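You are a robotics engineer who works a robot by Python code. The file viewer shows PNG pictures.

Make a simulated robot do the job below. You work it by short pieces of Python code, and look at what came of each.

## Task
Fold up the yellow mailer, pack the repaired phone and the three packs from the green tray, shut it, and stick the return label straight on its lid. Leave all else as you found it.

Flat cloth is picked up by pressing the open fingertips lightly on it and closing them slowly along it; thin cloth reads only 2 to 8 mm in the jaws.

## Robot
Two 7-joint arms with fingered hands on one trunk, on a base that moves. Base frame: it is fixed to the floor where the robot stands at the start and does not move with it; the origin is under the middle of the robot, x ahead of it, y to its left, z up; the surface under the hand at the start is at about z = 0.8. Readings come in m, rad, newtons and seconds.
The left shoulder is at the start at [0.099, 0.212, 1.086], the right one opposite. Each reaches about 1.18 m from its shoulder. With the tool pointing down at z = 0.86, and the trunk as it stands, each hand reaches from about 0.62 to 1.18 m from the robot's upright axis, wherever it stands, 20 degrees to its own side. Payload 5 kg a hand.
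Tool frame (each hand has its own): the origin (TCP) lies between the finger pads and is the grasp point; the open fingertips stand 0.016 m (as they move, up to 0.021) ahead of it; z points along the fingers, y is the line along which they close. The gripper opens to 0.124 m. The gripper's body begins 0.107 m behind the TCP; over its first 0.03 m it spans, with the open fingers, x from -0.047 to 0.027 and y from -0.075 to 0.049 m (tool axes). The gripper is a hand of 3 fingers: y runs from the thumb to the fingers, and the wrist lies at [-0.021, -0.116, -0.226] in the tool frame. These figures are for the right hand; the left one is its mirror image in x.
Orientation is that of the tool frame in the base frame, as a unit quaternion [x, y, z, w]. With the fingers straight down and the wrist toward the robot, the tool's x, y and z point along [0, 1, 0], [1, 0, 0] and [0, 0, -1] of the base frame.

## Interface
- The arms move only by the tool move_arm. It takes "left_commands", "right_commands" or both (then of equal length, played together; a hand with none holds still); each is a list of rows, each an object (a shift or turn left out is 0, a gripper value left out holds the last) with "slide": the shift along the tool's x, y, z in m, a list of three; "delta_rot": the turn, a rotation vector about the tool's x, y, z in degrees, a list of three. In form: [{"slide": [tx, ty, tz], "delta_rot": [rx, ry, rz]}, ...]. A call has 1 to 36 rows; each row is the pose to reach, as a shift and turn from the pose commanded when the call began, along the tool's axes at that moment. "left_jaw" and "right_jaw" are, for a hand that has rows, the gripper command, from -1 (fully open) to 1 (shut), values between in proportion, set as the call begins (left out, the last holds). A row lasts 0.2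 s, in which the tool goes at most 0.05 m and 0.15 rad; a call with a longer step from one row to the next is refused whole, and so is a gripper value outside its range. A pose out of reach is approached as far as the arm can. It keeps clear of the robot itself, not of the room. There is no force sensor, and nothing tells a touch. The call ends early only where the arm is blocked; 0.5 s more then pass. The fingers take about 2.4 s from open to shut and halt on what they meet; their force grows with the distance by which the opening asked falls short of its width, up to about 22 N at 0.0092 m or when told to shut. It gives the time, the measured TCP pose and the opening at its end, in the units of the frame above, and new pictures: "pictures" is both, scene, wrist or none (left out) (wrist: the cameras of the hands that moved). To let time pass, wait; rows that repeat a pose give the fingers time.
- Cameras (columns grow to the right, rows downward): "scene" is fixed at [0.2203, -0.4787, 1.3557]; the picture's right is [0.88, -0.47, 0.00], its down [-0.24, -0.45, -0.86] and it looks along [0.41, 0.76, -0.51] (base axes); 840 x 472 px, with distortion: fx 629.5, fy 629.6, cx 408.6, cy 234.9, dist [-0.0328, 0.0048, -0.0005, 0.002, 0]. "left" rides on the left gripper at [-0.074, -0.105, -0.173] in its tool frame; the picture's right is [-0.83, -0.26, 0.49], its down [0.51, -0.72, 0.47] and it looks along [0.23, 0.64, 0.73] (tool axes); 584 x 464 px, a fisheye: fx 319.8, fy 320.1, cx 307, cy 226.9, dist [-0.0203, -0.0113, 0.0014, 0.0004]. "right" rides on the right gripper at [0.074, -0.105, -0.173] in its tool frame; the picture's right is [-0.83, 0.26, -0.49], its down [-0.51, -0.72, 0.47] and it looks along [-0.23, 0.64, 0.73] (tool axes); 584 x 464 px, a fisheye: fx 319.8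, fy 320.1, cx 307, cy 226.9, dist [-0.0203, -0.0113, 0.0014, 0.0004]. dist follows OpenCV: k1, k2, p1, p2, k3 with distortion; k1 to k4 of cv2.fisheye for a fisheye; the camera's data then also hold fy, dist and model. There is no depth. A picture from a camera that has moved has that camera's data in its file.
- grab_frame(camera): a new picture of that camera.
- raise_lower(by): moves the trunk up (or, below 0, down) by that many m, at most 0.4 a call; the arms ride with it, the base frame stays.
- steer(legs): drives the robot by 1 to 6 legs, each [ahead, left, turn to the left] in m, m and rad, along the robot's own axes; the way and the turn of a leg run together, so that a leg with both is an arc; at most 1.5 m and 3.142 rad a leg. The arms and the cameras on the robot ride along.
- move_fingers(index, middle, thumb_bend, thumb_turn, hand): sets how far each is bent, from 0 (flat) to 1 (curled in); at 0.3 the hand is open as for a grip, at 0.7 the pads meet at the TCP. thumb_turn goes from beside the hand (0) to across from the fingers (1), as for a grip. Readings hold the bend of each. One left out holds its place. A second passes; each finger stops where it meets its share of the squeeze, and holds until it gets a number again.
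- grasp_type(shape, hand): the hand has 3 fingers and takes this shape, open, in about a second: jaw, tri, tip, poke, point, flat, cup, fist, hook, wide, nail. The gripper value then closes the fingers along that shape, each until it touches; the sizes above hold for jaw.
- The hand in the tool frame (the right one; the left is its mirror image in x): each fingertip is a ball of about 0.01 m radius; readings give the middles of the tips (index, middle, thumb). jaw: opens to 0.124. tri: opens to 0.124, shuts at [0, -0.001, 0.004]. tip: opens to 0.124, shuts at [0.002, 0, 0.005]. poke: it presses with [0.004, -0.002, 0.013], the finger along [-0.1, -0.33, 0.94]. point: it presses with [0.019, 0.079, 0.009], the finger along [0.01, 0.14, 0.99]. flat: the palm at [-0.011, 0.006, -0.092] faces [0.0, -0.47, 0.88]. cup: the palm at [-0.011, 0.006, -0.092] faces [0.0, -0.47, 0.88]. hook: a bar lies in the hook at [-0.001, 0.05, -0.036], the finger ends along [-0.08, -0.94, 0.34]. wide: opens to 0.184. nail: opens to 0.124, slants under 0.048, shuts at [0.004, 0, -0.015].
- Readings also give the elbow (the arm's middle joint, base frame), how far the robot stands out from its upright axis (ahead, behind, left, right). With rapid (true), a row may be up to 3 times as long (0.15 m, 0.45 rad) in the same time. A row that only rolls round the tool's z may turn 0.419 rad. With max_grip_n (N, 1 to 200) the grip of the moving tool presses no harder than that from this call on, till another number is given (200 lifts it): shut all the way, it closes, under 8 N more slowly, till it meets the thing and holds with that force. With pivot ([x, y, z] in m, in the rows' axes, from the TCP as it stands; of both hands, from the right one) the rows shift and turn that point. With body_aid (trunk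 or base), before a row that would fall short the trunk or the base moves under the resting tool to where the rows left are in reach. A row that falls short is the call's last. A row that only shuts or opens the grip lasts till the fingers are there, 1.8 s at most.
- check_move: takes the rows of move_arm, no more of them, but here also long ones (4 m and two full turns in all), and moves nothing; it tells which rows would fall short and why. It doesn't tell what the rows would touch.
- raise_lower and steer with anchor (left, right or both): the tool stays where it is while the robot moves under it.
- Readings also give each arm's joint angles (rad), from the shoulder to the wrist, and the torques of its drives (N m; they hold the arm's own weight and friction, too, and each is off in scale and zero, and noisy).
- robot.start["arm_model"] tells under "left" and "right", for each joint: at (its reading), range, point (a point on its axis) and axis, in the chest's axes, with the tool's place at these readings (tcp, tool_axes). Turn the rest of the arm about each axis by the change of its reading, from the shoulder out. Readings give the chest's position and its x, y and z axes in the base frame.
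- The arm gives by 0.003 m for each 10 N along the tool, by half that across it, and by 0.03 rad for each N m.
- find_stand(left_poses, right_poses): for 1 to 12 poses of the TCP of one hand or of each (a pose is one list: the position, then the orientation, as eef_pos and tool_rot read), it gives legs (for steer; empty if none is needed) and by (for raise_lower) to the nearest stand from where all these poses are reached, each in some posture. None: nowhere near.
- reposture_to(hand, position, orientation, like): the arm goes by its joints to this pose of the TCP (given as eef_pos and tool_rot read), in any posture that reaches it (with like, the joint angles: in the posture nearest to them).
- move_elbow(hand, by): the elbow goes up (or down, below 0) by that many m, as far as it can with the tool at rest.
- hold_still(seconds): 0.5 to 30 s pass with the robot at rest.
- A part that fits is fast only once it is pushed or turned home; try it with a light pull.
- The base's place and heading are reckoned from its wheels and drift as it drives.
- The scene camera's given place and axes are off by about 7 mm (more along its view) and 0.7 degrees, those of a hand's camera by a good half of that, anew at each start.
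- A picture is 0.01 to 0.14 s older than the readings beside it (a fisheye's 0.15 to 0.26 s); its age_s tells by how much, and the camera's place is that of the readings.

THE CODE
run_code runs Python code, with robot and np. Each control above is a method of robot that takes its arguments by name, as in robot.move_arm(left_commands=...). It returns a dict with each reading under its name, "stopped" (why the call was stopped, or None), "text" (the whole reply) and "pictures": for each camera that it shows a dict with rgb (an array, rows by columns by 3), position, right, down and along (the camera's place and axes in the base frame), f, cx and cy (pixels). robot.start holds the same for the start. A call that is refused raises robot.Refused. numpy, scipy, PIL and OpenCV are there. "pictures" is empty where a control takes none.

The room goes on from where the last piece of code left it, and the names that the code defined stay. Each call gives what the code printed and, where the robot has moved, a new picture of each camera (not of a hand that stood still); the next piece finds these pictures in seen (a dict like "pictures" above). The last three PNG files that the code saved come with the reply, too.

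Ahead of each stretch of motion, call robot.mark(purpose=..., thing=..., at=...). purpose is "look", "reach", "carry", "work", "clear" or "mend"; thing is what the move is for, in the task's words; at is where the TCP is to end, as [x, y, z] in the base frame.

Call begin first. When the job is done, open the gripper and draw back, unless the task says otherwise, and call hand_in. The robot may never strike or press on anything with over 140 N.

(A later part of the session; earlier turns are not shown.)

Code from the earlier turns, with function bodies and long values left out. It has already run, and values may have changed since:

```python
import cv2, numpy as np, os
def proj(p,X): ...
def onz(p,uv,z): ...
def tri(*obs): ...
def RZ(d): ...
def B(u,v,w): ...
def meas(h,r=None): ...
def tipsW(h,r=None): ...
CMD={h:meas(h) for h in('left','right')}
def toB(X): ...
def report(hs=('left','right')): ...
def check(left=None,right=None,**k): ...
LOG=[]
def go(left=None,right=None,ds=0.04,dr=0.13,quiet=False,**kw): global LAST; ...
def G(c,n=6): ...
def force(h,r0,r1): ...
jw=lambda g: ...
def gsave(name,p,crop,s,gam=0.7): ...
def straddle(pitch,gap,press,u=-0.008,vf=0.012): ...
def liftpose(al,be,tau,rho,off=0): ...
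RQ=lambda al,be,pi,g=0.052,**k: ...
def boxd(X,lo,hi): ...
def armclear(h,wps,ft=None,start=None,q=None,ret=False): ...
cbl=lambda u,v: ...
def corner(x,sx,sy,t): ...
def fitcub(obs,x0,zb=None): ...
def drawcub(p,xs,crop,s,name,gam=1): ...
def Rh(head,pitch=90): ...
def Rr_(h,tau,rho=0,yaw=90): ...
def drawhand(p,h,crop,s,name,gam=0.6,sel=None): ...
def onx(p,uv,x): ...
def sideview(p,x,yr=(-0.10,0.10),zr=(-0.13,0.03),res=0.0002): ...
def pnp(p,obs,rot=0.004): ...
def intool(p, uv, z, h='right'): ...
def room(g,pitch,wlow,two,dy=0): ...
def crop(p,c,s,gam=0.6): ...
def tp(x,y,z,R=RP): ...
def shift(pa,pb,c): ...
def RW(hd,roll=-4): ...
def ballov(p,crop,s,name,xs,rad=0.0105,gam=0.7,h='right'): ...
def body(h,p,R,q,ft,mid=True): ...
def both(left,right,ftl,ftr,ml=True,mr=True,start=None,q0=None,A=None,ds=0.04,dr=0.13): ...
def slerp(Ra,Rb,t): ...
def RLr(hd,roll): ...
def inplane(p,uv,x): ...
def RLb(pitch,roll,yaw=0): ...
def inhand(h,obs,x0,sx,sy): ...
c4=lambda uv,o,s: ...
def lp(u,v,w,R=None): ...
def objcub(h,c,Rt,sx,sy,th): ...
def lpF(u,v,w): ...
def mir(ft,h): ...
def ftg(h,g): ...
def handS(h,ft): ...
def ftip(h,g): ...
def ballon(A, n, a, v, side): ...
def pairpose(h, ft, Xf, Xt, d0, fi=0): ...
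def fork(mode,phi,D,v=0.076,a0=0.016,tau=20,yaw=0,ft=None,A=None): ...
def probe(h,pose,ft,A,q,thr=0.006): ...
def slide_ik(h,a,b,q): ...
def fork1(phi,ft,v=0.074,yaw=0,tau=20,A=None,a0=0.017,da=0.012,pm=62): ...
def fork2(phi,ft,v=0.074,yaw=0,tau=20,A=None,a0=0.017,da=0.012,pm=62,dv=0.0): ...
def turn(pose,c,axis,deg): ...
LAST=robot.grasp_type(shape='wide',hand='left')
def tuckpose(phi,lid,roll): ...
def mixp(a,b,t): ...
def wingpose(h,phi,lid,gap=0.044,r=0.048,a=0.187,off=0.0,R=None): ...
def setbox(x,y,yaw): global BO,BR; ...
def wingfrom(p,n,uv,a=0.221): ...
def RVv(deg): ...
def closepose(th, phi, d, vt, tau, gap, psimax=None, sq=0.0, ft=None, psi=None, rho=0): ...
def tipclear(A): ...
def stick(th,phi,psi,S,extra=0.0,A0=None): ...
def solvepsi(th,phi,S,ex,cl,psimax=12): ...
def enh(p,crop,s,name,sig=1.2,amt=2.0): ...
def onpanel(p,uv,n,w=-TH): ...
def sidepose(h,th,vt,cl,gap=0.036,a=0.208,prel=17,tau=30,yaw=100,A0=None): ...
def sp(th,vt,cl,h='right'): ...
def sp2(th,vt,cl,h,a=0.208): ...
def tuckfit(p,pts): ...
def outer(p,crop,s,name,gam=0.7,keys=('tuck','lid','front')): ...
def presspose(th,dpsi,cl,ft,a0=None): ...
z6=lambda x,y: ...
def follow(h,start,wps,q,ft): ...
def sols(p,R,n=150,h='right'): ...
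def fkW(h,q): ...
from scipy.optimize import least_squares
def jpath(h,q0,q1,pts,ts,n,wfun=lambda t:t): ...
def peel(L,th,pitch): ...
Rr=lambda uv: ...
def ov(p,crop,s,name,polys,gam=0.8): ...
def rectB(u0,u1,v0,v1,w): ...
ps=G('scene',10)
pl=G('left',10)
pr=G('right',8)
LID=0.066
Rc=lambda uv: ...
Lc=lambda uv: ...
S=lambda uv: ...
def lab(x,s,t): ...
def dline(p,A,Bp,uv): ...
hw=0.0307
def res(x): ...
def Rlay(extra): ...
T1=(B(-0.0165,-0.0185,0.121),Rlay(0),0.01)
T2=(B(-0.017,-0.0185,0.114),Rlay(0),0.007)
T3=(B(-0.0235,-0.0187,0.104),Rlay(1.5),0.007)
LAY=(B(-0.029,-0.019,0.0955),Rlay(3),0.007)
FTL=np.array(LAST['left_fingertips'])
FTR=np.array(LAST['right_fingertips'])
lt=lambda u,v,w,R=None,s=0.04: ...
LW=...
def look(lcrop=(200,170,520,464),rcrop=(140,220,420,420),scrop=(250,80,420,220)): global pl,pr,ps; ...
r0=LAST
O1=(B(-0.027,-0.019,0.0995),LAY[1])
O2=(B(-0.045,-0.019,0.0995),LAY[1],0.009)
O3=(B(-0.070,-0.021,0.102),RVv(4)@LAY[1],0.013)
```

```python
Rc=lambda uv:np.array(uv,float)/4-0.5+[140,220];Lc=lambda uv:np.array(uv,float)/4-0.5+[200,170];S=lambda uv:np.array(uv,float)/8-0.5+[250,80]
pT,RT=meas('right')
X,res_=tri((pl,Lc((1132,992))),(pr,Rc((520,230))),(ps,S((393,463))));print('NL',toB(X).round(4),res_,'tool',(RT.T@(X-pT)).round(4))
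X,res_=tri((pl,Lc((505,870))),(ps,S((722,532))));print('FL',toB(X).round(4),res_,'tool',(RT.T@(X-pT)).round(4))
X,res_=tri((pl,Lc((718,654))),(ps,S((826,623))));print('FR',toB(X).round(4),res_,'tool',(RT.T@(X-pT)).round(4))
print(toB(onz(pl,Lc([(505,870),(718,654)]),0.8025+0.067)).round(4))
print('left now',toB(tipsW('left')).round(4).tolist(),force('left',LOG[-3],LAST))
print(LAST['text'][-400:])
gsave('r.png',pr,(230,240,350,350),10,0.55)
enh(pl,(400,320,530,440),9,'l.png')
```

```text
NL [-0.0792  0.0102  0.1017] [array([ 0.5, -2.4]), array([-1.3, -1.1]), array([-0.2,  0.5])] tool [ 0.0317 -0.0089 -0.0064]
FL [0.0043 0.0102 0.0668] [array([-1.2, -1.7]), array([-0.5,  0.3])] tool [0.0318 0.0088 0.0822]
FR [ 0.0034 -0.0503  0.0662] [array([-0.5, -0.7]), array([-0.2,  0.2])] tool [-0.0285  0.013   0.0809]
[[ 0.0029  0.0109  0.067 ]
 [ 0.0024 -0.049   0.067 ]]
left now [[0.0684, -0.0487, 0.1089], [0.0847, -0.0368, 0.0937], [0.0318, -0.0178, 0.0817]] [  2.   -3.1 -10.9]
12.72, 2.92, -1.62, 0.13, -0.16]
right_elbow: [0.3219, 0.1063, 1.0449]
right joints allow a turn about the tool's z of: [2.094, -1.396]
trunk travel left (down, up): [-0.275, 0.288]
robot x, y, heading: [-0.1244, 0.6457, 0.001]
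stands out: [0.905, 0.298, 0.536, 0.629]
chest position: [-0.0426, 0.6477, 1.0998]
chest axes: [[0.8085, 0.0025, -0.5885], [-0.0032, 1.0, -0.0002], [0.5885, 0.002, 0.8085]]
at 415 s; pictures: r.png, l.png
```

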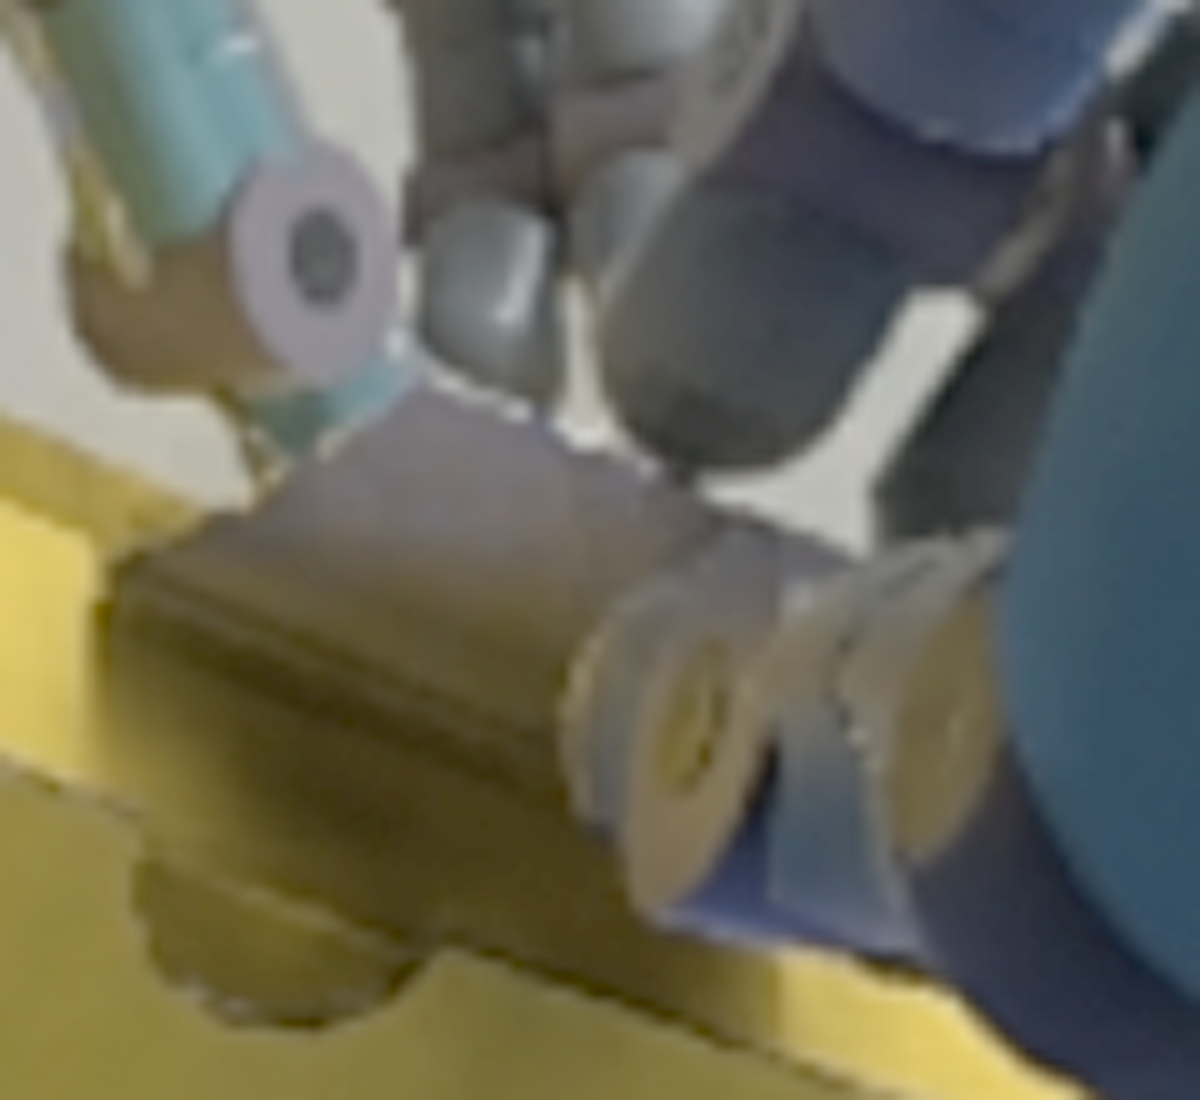

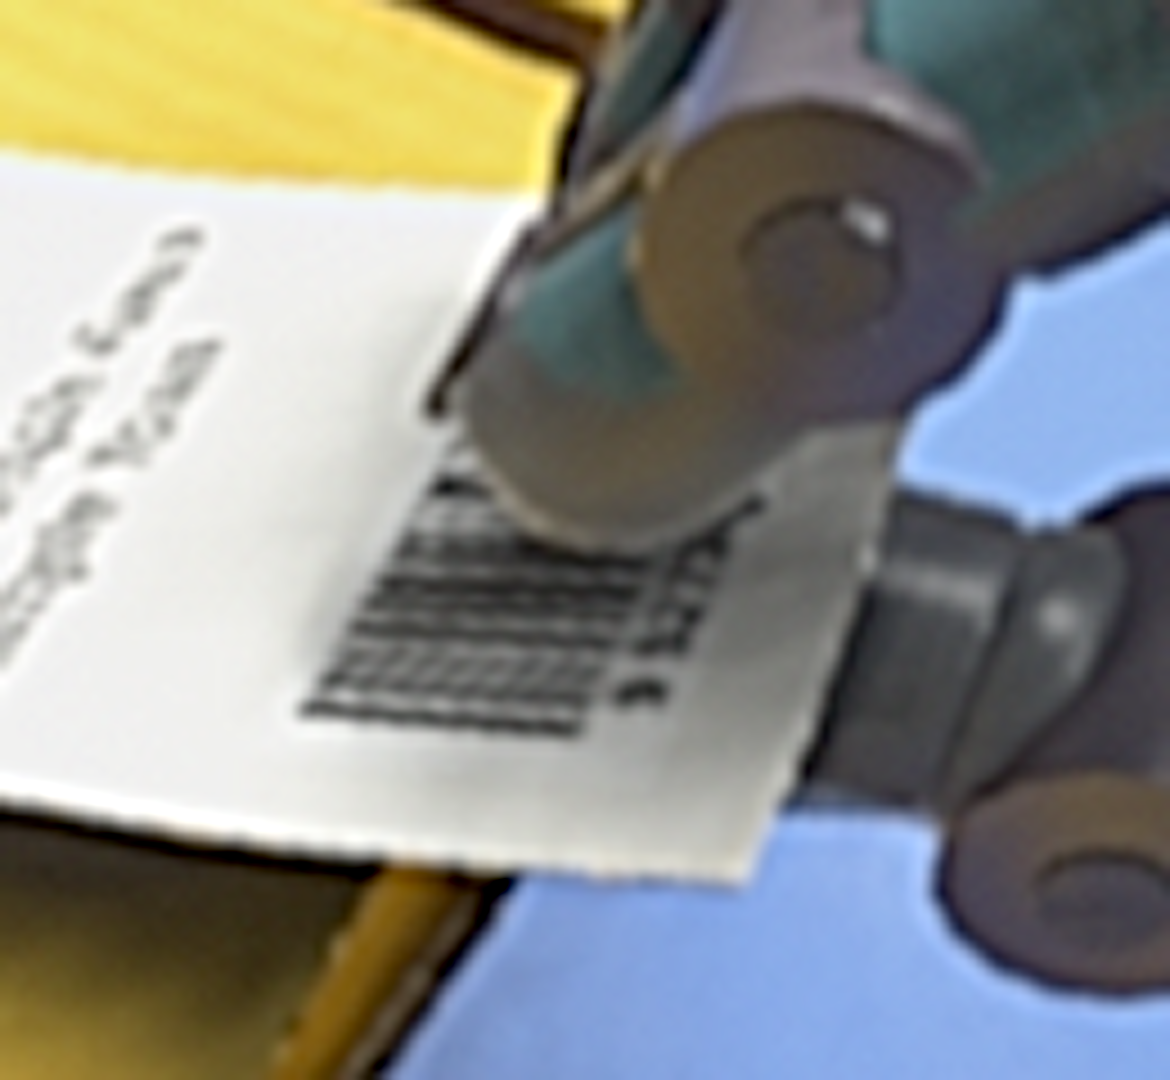

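```python
b=B(-0.0017,0,0);setbox(b[0],b[1],2.3)
RH=[CMD['right']]*3+[(B(-0.066,-0.020,0.114),Rlay(4),0.013),(B(-0.058,-0.0195,0.126),Rlay(2),0.015),(B(-0.040,-0.019,0.130),Rlay(0),0.02),(B(-0.024,-0.0185,0.128),Rlay(0),0.02),(B(-0.0165,-0.0185,0.124),Rlay(0),0.02)]
LH=[lt(0.036,-0.019,0.090,None,0.013),lt(0.038,-0.018,0.104,None,0.015)]
both(LH,RH,FTL,FTR);check(left=LH,right=RH)
robot.mark(purpose='mend',thing='return label',at=RH[-1][0].tolist())
go(left=LH,right=RH,right_jaw=1)
print(LAST['right_fingertips'],LAST['left_fingertips'])
look()
```

```text
{'left': 2, 'right': 8} {'l-back': (21, 'thumbtip', 0), 'l-lid': (11, 'thumbtip', 0), 'r-front': (16, 'thumbtip', 0), 'r-lid': (19, 'thumbtip', 0), 'r-tuck': (19, 'thumbtip', 0), 'l-r': (20, 'thumb2/indextip', 7)} margins {'left': np.float64(0.35), 'right': np.float64(0.1)} {'left': [2.54, 0.55, -2.21, 1.66, 1.09, 0.19, 1.37], 'right': [2.13, 0.8, -1.93, 2.29, 2.66, 1.59, -1.22]}
8 rows: every row is in reach
left fingertips at the last pose, as now bent (base frame): [[0.721, 0.537, 0.932], [0.736, 0.549, 0.917], [0.683, 0.566, 0.905]]
right fingertips at the last pose, as now bent (base frame): [[0.638, 0.573, 0.936], [0.64, 0.548, 0.933], [0.626, 0.566, 0.913]]
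t 418.2 stopped: None
left tcp [0.7067 0.5559 0.919 ] B [ 0.0597 -0.0303  0.1165] err mm [ 0.4 -1.2 -1.4] rot err deg [ 0.09 -0.03  0.04] gap 0.0348 bend [0.6, 0.59, 0.59, 1.0]
   tipsB [[0.0736, -0.05, 0.1295], [0.0901, -0.0381, 0.1143], [0.0372, -0.019, 0.1022]] q [2.541, 0.553, -2.204, 1.67, 1.082, 0.176, 1.367] tau [28.41, -3.22, 29.64, -4.6, 0.23, 1.63, 0.06] elbow [0.3831, 1.0855, 1.2099]
right tcp [0.6309 0.5657 0.9265] B [-0.0157 -0.0175  0.124 ] err mm [0.8 1.1 0. ] rot err deg [ 0.1  -0.01  0.16] gap 0.0011 bend [0.71, 0.71, 0.68, 1.0]
   tipsB [[-0.0092, -0.0092, 0.1294], [-0.0106, -0.0329, 0.1249], [-0.0189, -0.0157, 0.114]] q [2.14, 0.796, -1.929, 2.292, 2.665, 1.595, -1.216] tau [33.7, 3.87, 13.9, 1.78, -1.39, 0.32, -0.18] elbow [0.3356, 0.1192, 1.0544]
[[0.0088, 0.007, 0.0035], [-0.0152, 0.0044, 0.0039], [0.0008, -0.0105, 0.0017]] [[-0.0089, 0.0257, 0.0036], [0.0164, 0.0264, 0.0048], [-0.0001, -0.0287, 0.0039]]
at 418 s; pictures: scene, right, left, s.png, l.png, r.png
```

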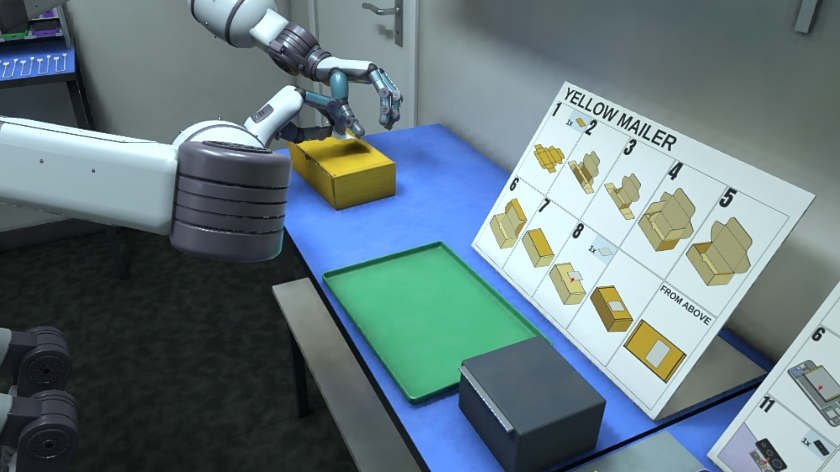

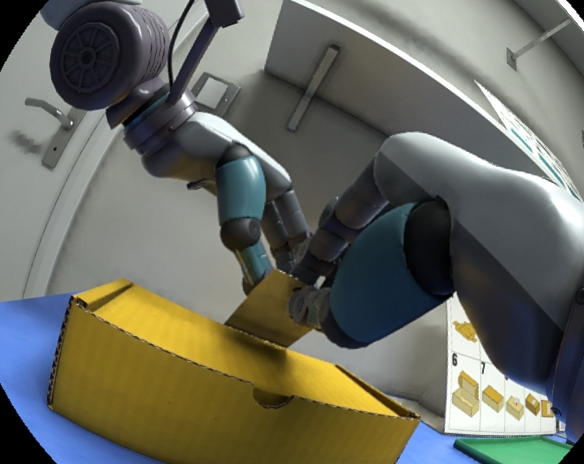

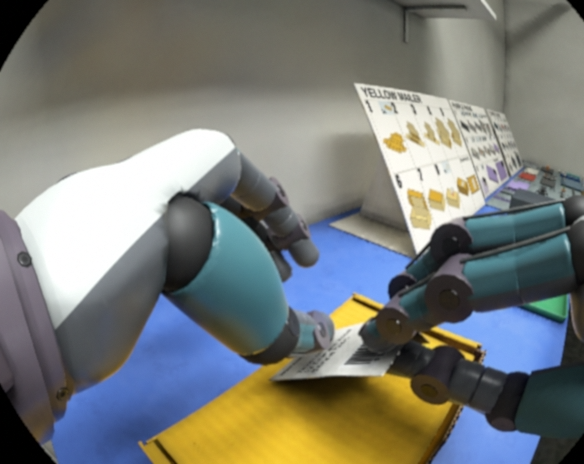

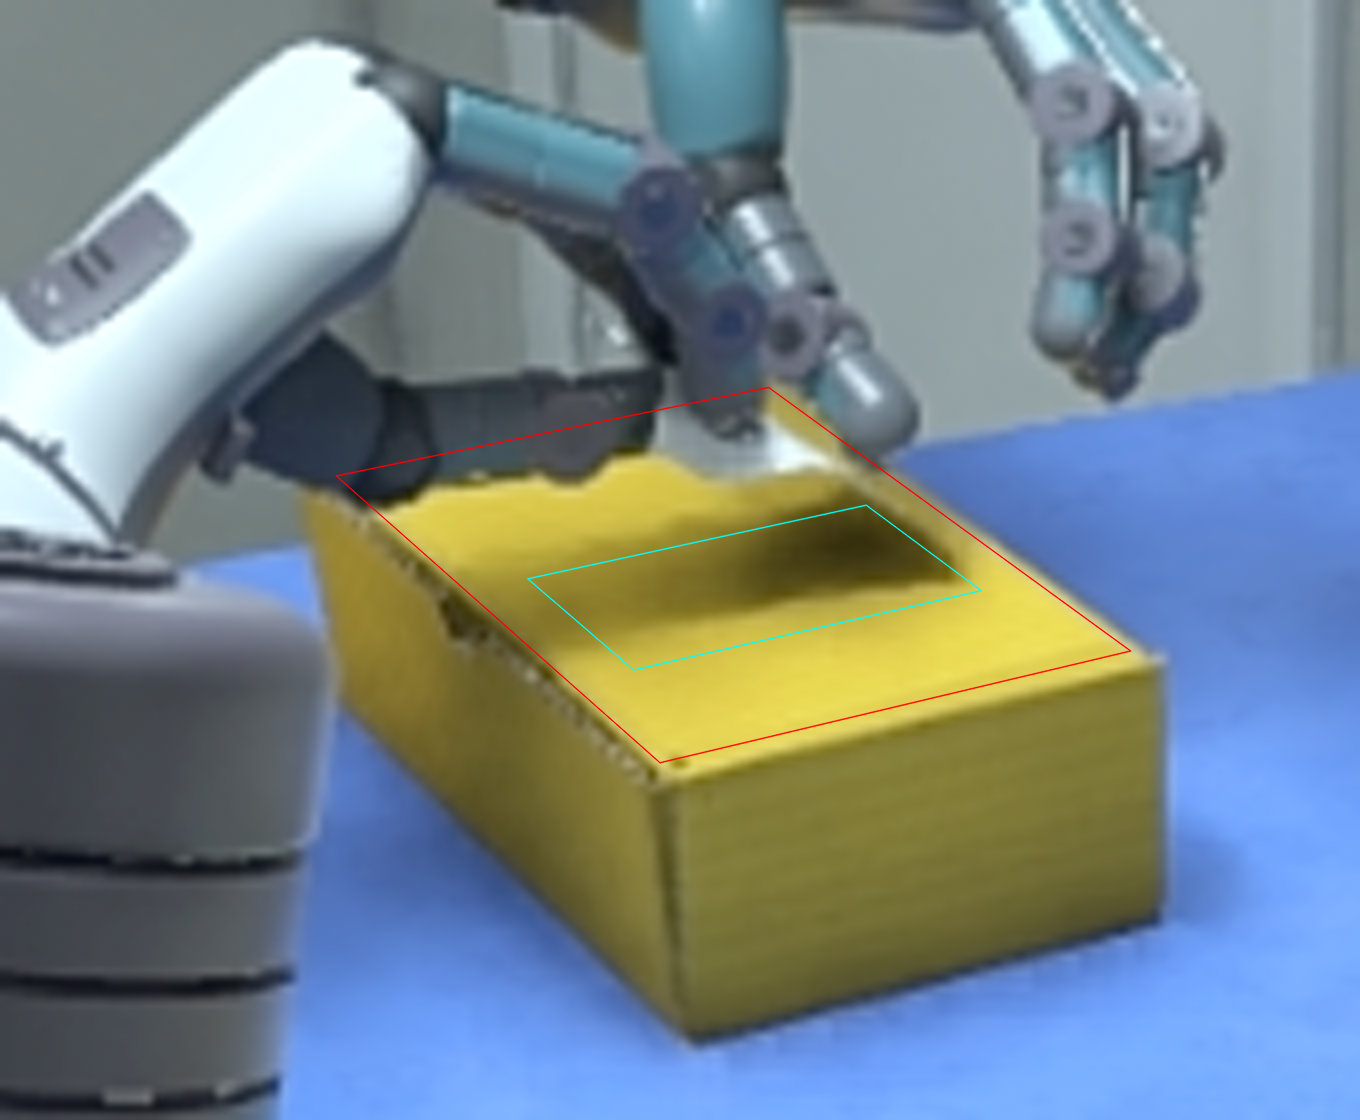

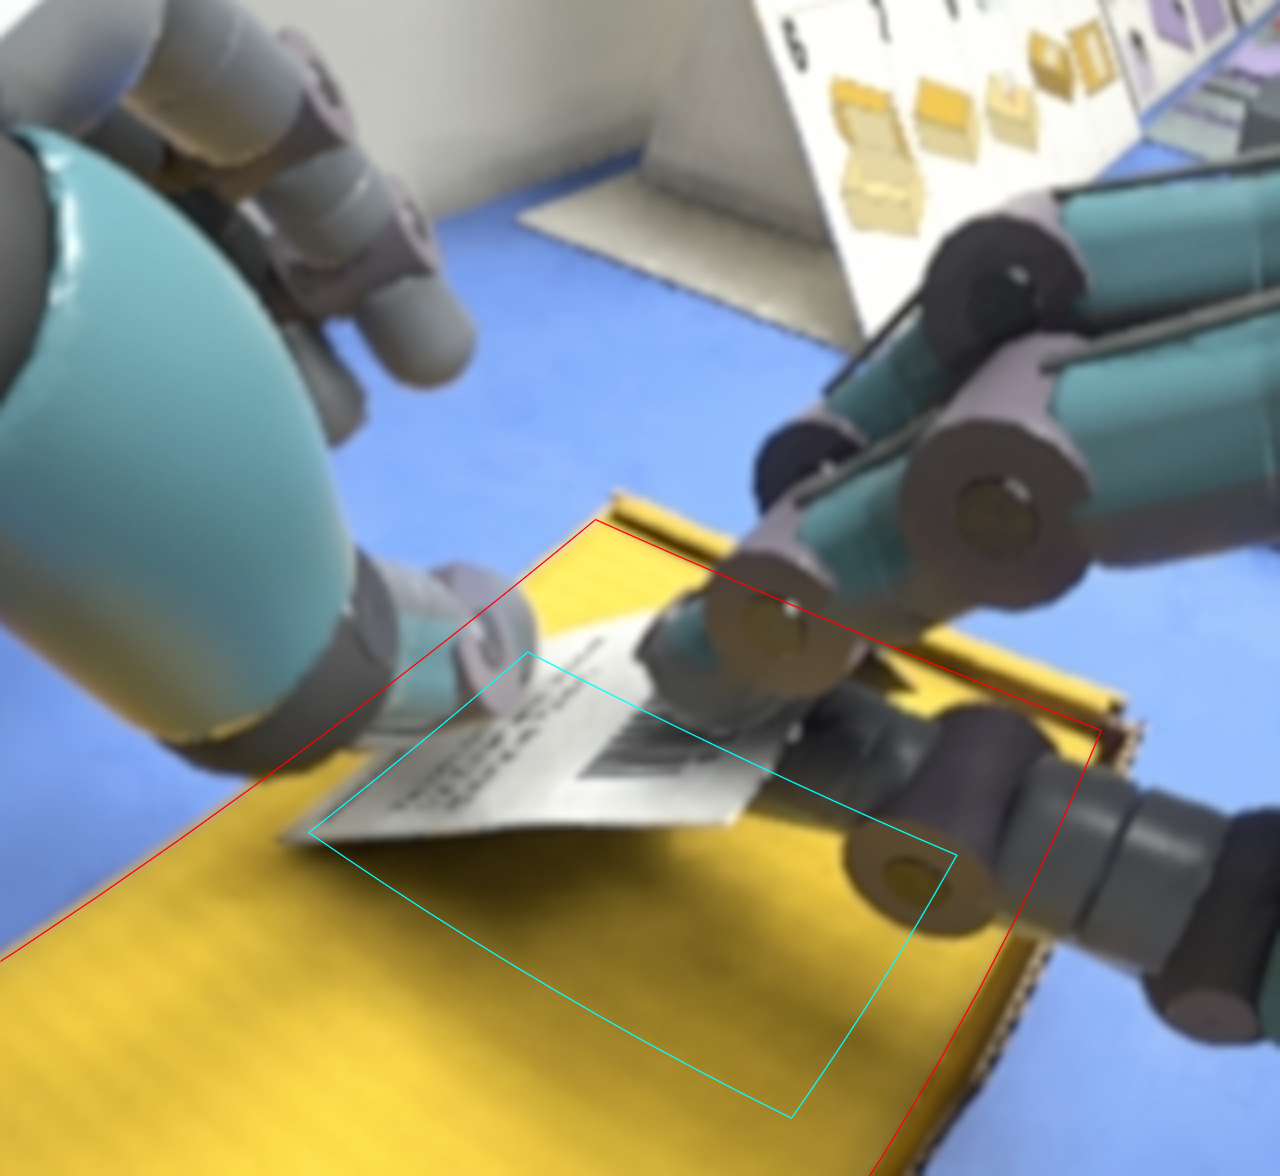

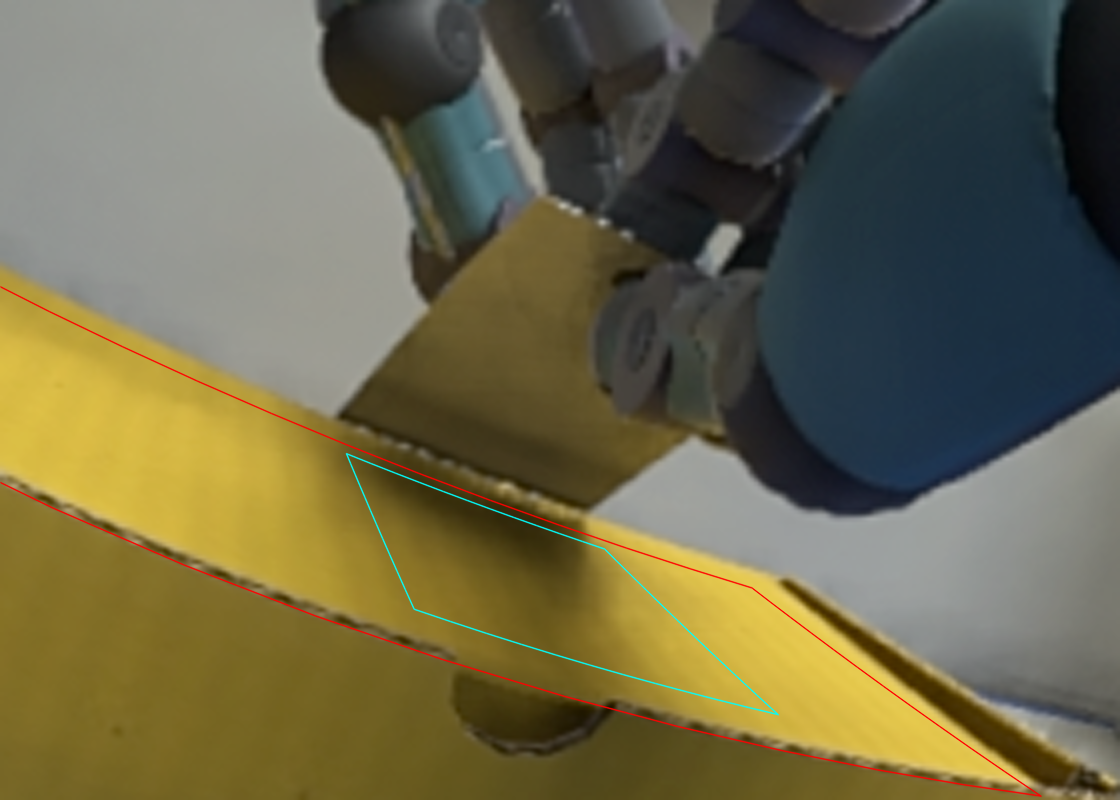

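```python
pT,RT=meas('right')
FL,e=tri((pl,Lc((279,842))),(pr,Rc((338,416))));print('FL',toB(FL).round(4),e,'tool',(RT.T@(FL-pT)).round(4))
NL,e=tri((pl,Lc((733,824))),(pr,Rc((545,195))));print('NL',toB(NL).round(4),e,'tool',(RT.T@(NL-pT)).round(4))
def res(x):
    FL,FR=lab(x,0,hw)[0],lab(x,0,-hw)[0];L2,R2=lab(x,0.09,hw)[0],lab(x,0.09,-hw)[0]
    r=list(proj(pr,FL)[0]-Rc((338,416)))+list(proj(pr,FR)[0]-Rc((588,511)))+list(0.5*(proj(pl,FL)[0]-Lc((279,842))))
    r+=[dline(pr,FL,L2,Rc(u)) for u in [(390,354),(440,293)]]+[dline(pr,FR,R2,Rc(u)) for u in [(640,473),(692,437)]]
    r+=[0.5*dline(pl,FL,L2,Lc(u)) for u in [(400,836),(520,828)]]
    r+=[0.5*dline(pl,FR,R2,Lc(u)) for u in [(545,637),(600,623)]]
    return np.array(r)
f=least_squares(res,[0.045,-0.02,0.075,0,38,0],x_scale=[.001]*3+[1]*3);print(f.x.round(4),f.fun.round(2))
print(toB(lab(f.x,[0,0,0.092,0.092],[hw,-hw,-hw,hw])).round(4))
```

```text
FL [0.0454 0.0171 0.0724] [array([ 1.8, -1.9]), array([-2.1,  0. ])] tool [ 0.0315 -0.0211  0.0784]
NL [-0.0249  0.0135  0.1276] [array([ 3.3, -3.6]), array([-3.4,  0.7])] tool [ 0.031  -0.0037 -0.0093]
[ 0.0464 -0.0136  0.0728  2.4494 38.7645 -0.694 ] [-1.87  0.11  0.39 -0.15  1.24 -0.78  0.76 -0.01 -0.63 -0.6   0.29  0.01  0.74  0.6 ]
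[[ 0.0448  0.0171  0.0725]
 [ 0.0479 -0.0442  0.0731]
 [-0.0238 -0.0473  0.1307]
 [-0.0268  0.014   0.1301]]
at 418 s; pictures: none, as the robot has not moved
```

```python
Rl2=lambda e:RZ(-2.6)@Rlay(e)
T1=(B(-0.0165,-0.0205,0.122),Rl2(0),0.01);T2=(B(-0.018,-0.0205,0.116),Rl2(0),0.007);T3=(B(-0.024,-0.0205,0.106),Rl2(1.5),0.007);LAY=(B(-0.029,-0.0205,0.098),Rl2(3),0.007)
FTL=np.array(LAST['left_fingertips']);FTR=np.array(LAST['right_fingertips'])
LH=[CMD['left']]*3+[lt(0.036,-0.019,0.096,None,0.01),lt(0.034,-0.019,0.089,None,0.01)]
both(LH,[T1,T2,T3,LAY],FTL,FTR)
robot.mark(purpose='mend',thing='return label',at=LAY[0].tolist())
go(left=LH,right=[T1,T2,T3,LAY])
print(LAST['right_fingertips'],LAST['left_fingertips'])
look()
```

```text
{'left': 5, 'right': 6} {'l-back': (22, 'thumbtip', 4), 'l-lid': (10, 'thumbtip', 4), 'r-front': (7, 'thumb2', 5), 'r-lid': (8, 'thumb2', 5), 'r-tuck': (8, 'thumb2', 5), 'l-r': (20, 'thumb2/indextip', 0)} margins {'left': np.float64(0.35), 'right': np.float64(0.17)} {'left': [2.5, 0.56, -2.18, 1.67, 1.08, 0.17, 1.34], 'right': [2.11, 0.78, -1.93, 2.3, 2.69, 1.67, -1.23]}
t 419.8 stopped: None
left tcp [0.7031 0.5545 0.9064] B [ 0.056  -0.0315  0.1039] err mm [-0.4 -1.3  0.6] rot err deg [ 0.09 -0.03  0.04] gap 0.0348 bend [0.6, 0.59, 0.59, 1.0]
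   tipsB [[0.07, -0.0512, 0.1169], [0.0864, -0.0394, 0.1017], [0.0335, -0.0203, 0.0896]] q [2.492, 0.564, -2.168, 1.672, 1.08, 0.154, 1.33] tau [28.44, -3.05, 29.86, -2.83, 0.26, 1.64, -0.03] elbow [0.3819, 1.0903, 1.1895]
right tcp [0.6182 0.5624 0.9008] B [-0.0285 -0.0202  0.0983] err mm [0.5 0.3 0.3] rot err deg [ 0.11 -0.31  0.06] gap 0.0009 bend [0.71, 0.71, 0.69, 1.0]
   tipsB [[-0.0214, -0.0123, 0.1033], [-0.024, -0.0363, 0.0983], [-0.0321, -0.0184, 0.0884]] q [2.101, 0.777, -1.934, 2.302, 2.684, 1.663, -1.229] tau [33.61, 4.9, 13.75, 2.98, -1.47, 0.12, -0.14] elbow [0.3392, 0.1259, 1.0407]
[[0.0088, 0.007, 0.0035], [-0.0156, 0.0039, 0.0043], [0.0008, -0.0105, 0.0017]] [[-0.0089, 0.0257, 0.0036], [0.0164, 0.0264, 0.0048], [-0.0001, -0.0287, 0.0039]]
at 420 s; pictures: scene, right, left, s.png, l.png, r.png
```

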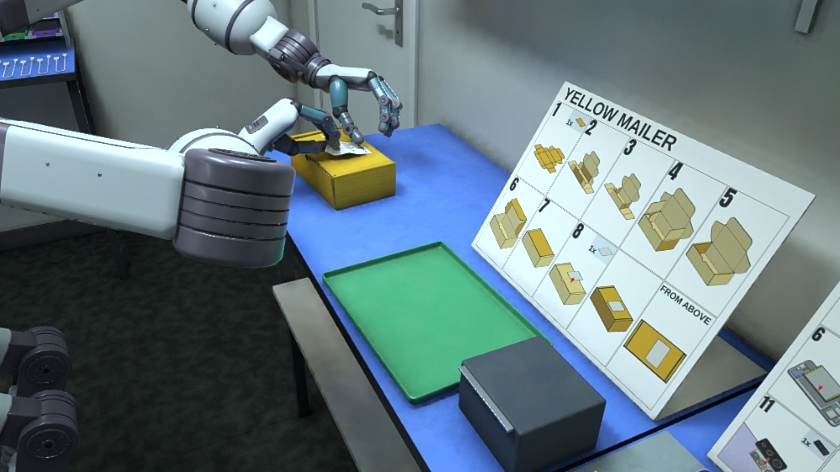

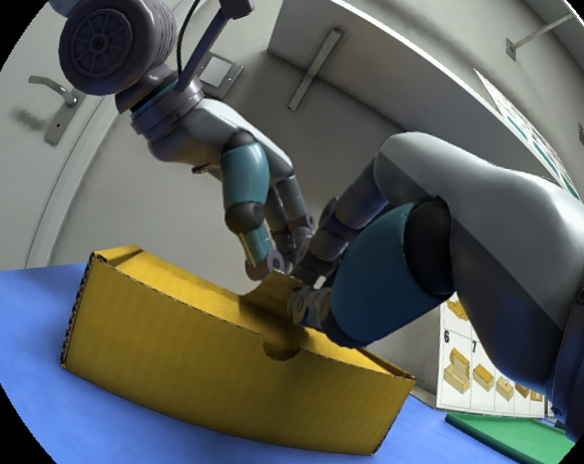

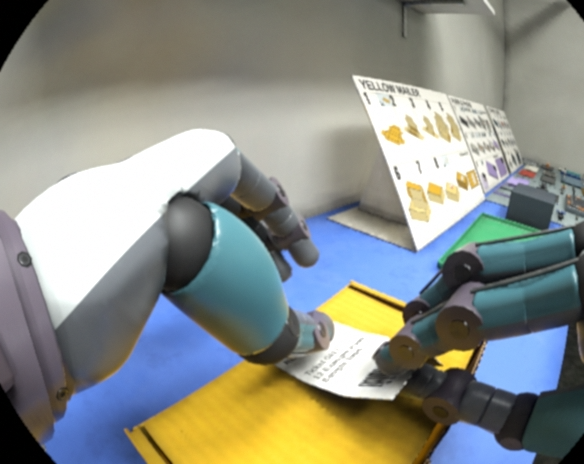

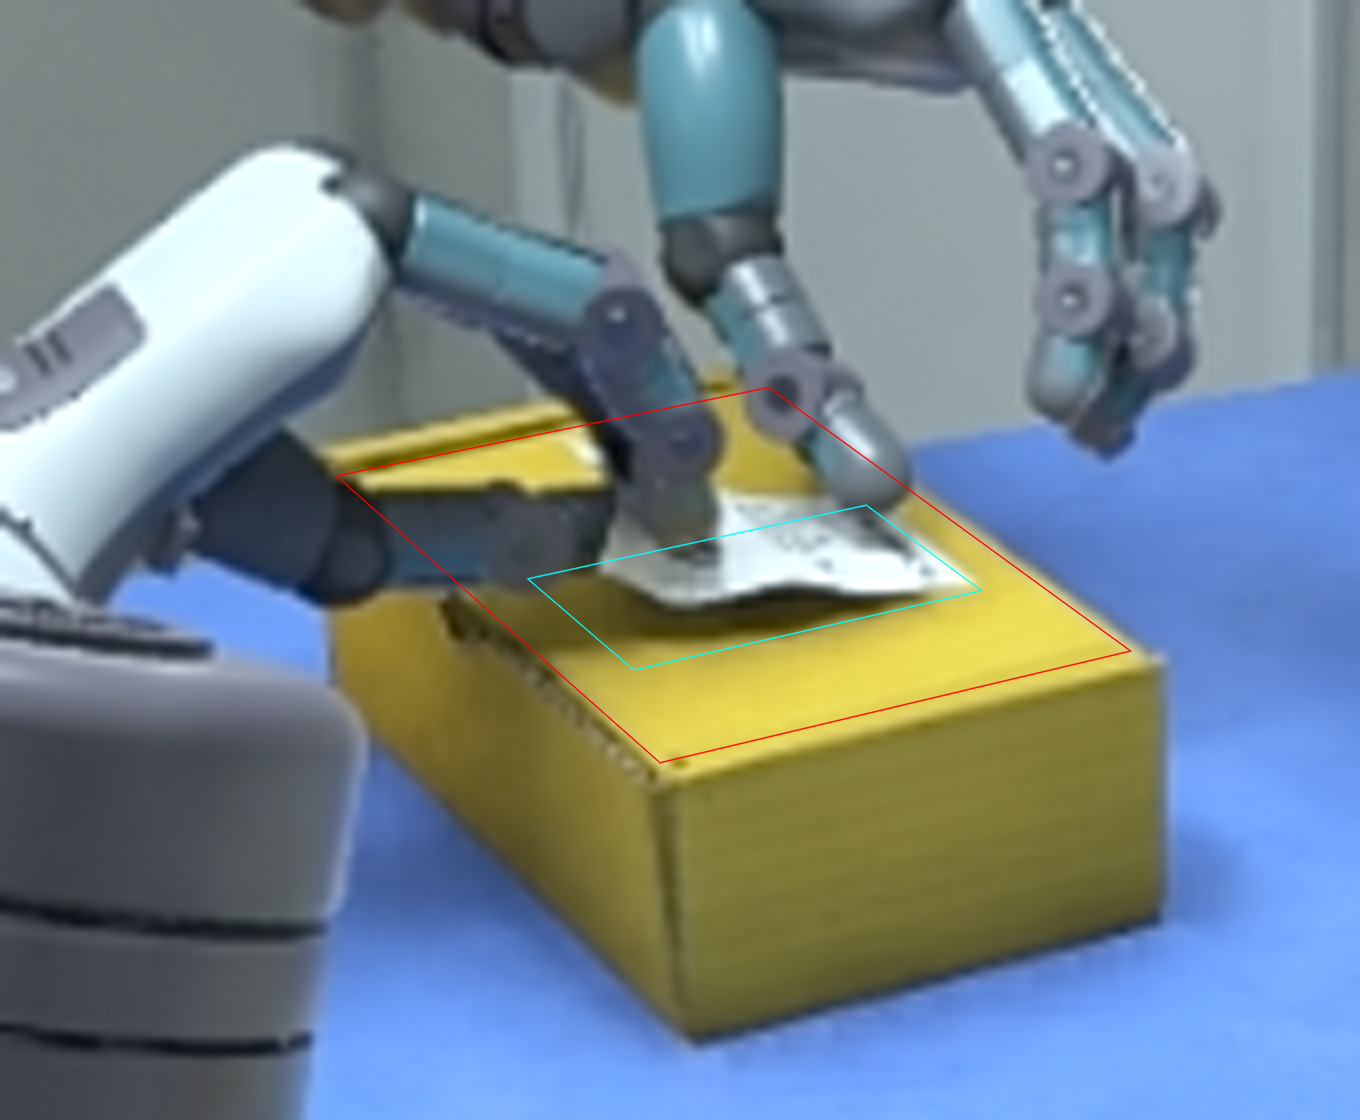

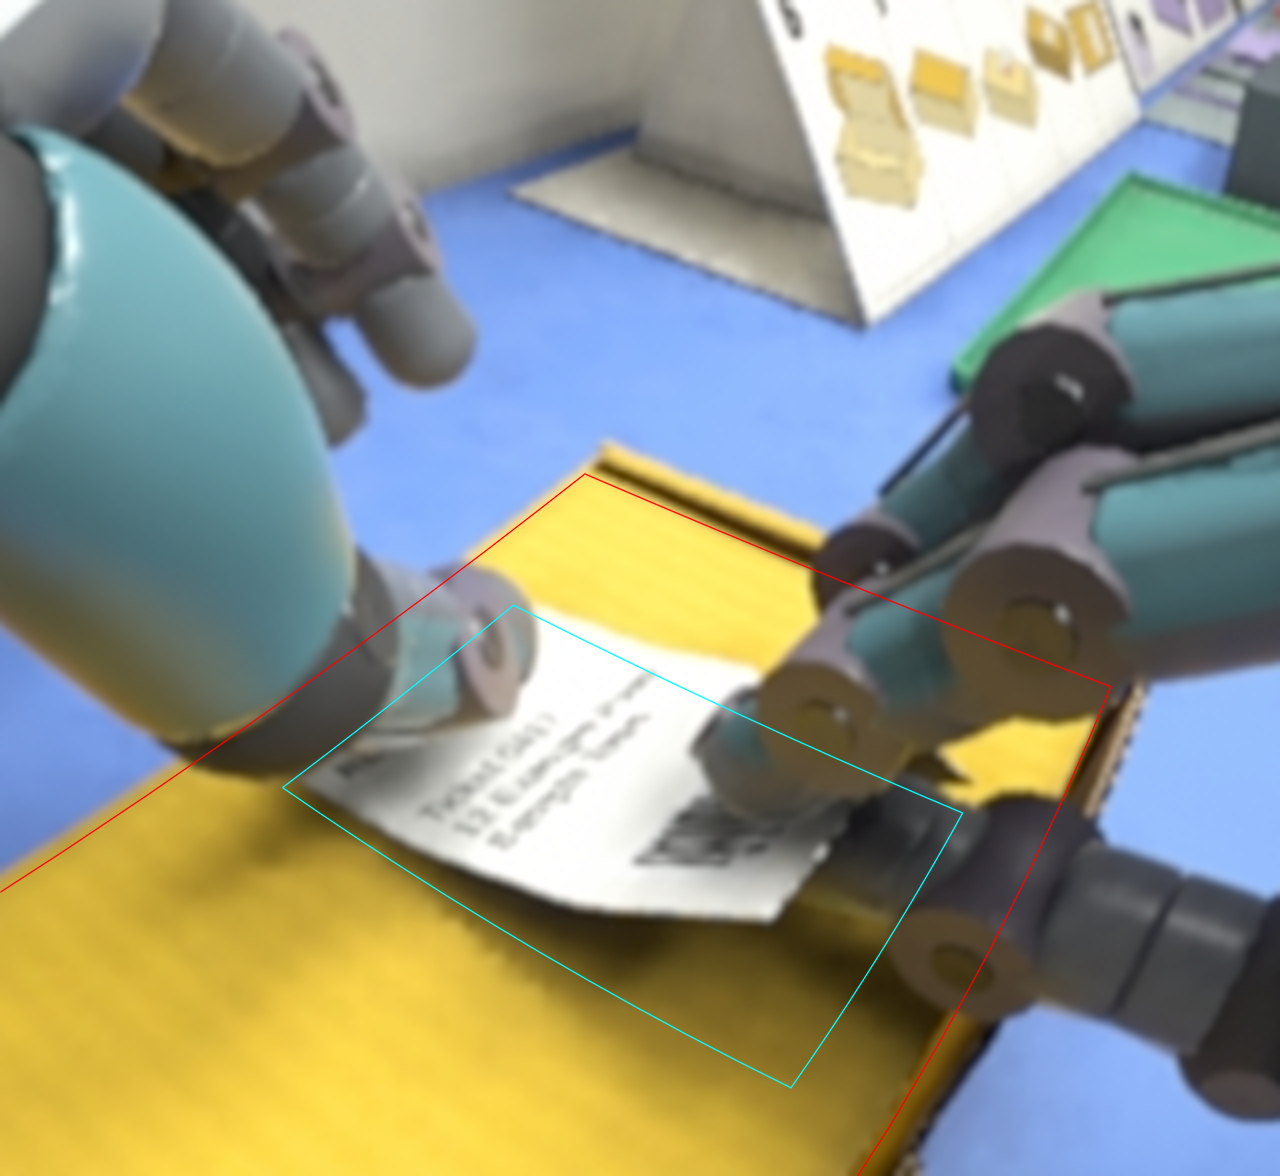

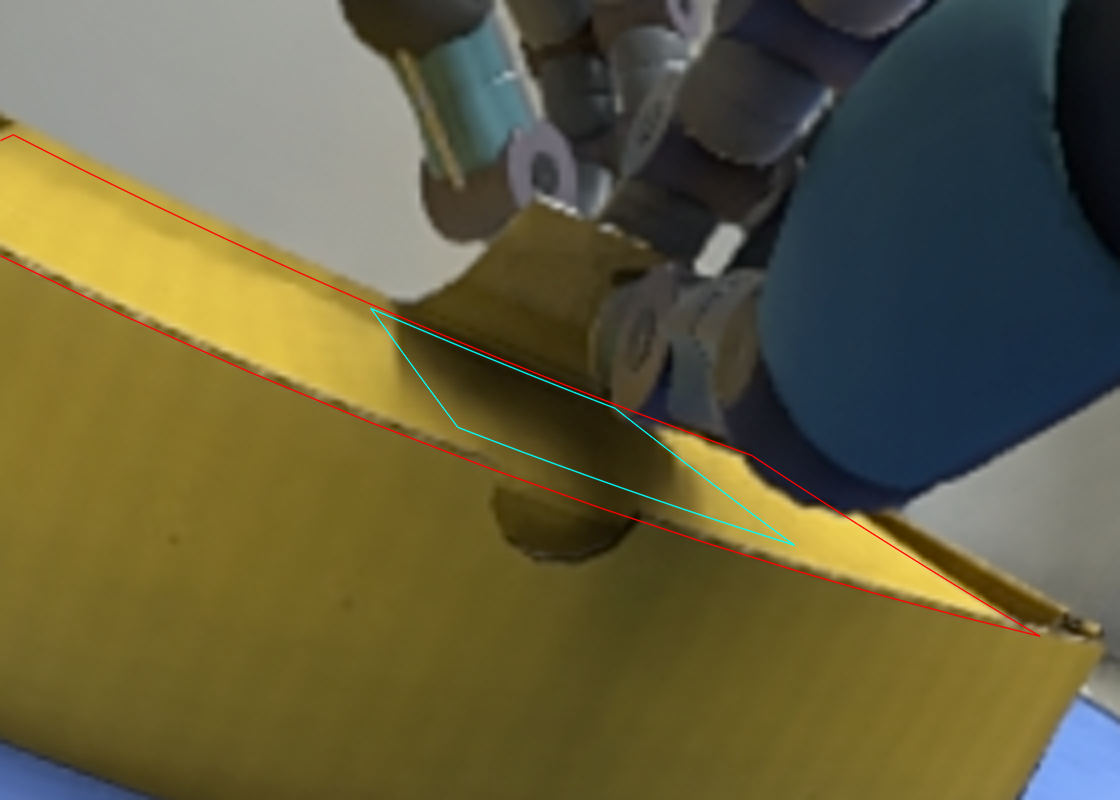

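```python
PRS=lt(0.034,-0.019,0.078,None,0.006)
for y in (0.03,0.04,0.05,0.06):
    ft=ftg('right',2*y-0.02);ft[2]=FTR[2]
    print(y,end=' ');both([PRS],None,FTL,ft)
import collections
for r in LOG[::-1]:
    if r['right_bend'][0]<0.5: print(r['clock'],r['right_shape'],r['right_bend'],r['right_fingertips']);break
```

```text
0.03 {'left': 2, 'right': 1} {'l-back': (16, 'thumbtip', 1), 'l-lid': (-1, 'thumbtip', 1), 'r-front': (7, 'thumb2', 0), 'r-lid': (8, 'thumb2', 0), 'r-tuck': (8, 'thumb2', 0), 'l-r': (23, 'thumb2/indextip', 0)} margins {'left': np.float64(0.4), 'right': np.float64(0.17)} {'left': [2.47, 0.57, -2.16, 1.66, 1.08, 0.16, 1.32], 'right': [2.1, 0.78, -1.93, 2.3, 2.69, 1.66, -1.23]}
0.04 {'left': 2, 'right': 1} {'l-back': (16, 'thumbtip', 1), 'l-lid': (-1, 'thumbtip', 1), 'r-front': (7, 'thumb2', 0), 'r-lid': (8, 'thumb2', 0), 'r-tuck': (8, 'thumb2', 0), 'l-r': (25, 'thumb2/indextip', 0)} margins {'left': np.float64(0.4), 'right': np.float64(0.17)} {'left': [2.47, 0.57, -2.16, 1.66, 1.08, 0.16, 1.32], 'right': [2.1, 0.78, -1.93, 2.3, 2.69, 1.66, -1.23]}
0.05 {'left': 2, 'right': 1} {'l-back': (16, 'thumbtip', 1), 'l-lid': (-1, 'thumbtip', 1), 'r-front': (7, 'thumb2', 0), 'r-lid': (8, 'thumb2', 0), 'r-tuck': (8, 'thumb2', 0), 'l-r': (28, 'thumb2/indextip', 0)} margins {'left': np.float64(0.4), 'right': np.float64(0.17)} {'left': [2.47, 0.57, -2.16, 1.66, 1.08, 0.16, 1.32], 'right': [2.1, 0.78, -1.93, 2.3, 2.69, 1.66, -1.23]}
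0.06 {'left': 2, 'right': 1} {'l-back': (16, 'thumbtip', 1), 'l-lid': (-1, 'thumbtip', 1), 'r-front': (7, 'thumb2', 0), 'r-lid': (8, 'thumb2', 0), 'r-tuck': (8, 'thumb2', 0)} margins {'left': np.float64(0.4), 'right': np.float64(0.17)} {'left': [2.47, 0.57, -2.16, 1.66, 1.08, 0.16, 1.32], 'right': [2.1, 0.78, -1.93, 2.3, 2.69, 1.66, -1.23]}
339.8 wide [0.25, 0.24, 0.0, 1.0] [[0.0083, 0.0855, -0.0055], [-0.0161, 0.0857, -0.004], [-0.0007, -0.086, -0.0062]]
at 420 s; pictures: none, as the robot has not moved
```

```python
robot.mark(purpose='work',thing='return label',at=PRS[0].tolist())
r0=LAST
go(left=[PRS])
print(LAST['left_fingertips'],force('left',r0,LAST))
robot.mark(purpose='clear',thing='return label',at=LAY[0].tolist())
LAST=robot.move_fingers(index=0.38,middle=0.38,hand='right');LOG.append(LAST)
report();print(LAST['right_fingertips'],LAST['left_fingertips'])
look()
```

```text
t 420.7 stopped: None
left tcp [0.7024 0.5554 0.8954] B [ 0.0554 -0.0306  0.0929] err mm [-1.1 -0.4  0.6] rot err deg [0.2  0.05 0.12] gap 0.0352 bend [0.6, 0.59, 0.59, 1.0]
   tipsB [[0.0694, -0.0503, 0.1059], [0.0858, -0.0384, 0.0907], [0.0339, -0.0199, 0.0807]] q [2.475, 0.565, -2.161, 1.669, 1.077, 0.155, 1.319] tau [26.75, -4.68, 26.58, -2.88, 0.07, 0.7, -0.07] elbow [0.3821, 1.0938, 1.1794]
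[[-0.0089, 0.0257, 0.0036], [0.0164, 0.0264, 0.0048], [-0.0009, -0.0268, 0.0027]] [ 2.2 -2.  -4.5]
t 422.0 stopped: None
left tcp [0.7043 0.5561 0.8976] B [ 0.0573 -0.03    0.0951] err mm [0.8 0.3 2.8] rot err deg [ 0.09 -0.03  0.04] gap 0.0342 bend [0.6, 0.59, 0.59, 1.0]
   tipsB [[0.0713, -0.0497, 0.1081], [0.0877, -0.0378, 0.0929], [0.0358, -0.0192, 0.0828]] q [2.478, 0.564, -2.164, 1.667, 1.077, 0.157, 1.325] tau [24.77, -3.16, 26.0, -2.24, -0.11, 0.09, -0.29] elbow [0.3799, 1.0935, 1.1859]
right tcp [0.6179 0.5625 0.9011] B [-0.0288 -0.0201  0.0986] err mm [0.2 0.4 0.6] rot err deg [ 0.11 -0.31  0.06] gap 0.0179 bend [0.61, 0.63, 0.68, 1.0]
   tipsB [[-0.0113, -0.0162, 0.1148], [-0.0148, -0.0382, 0.1109], [-0.0312, -0.0176, 0.0883]] q [2.101, 0.777, -1.934, 2.3, 2.684, 1.663, -1.229] tau [33.57, 4.97, 13.84, 2.6, -1.61, 0.31, -0.11] elbow [0.3392, 0.1259, 1.0407]
[[0.0065, 0.0222, 0.0071], [-0.0159, 0.0194, 0.0065], [0.0015, -0.0104, 0.0029]] [[-0.0089, 0.0257, 0.0036], [0.0164, 0.0264, 0.0048], [-0.0009, -0.0268, 0.0027]]
at 422 s; pictures: scene, right, left, s.png, l.png, r.png
```

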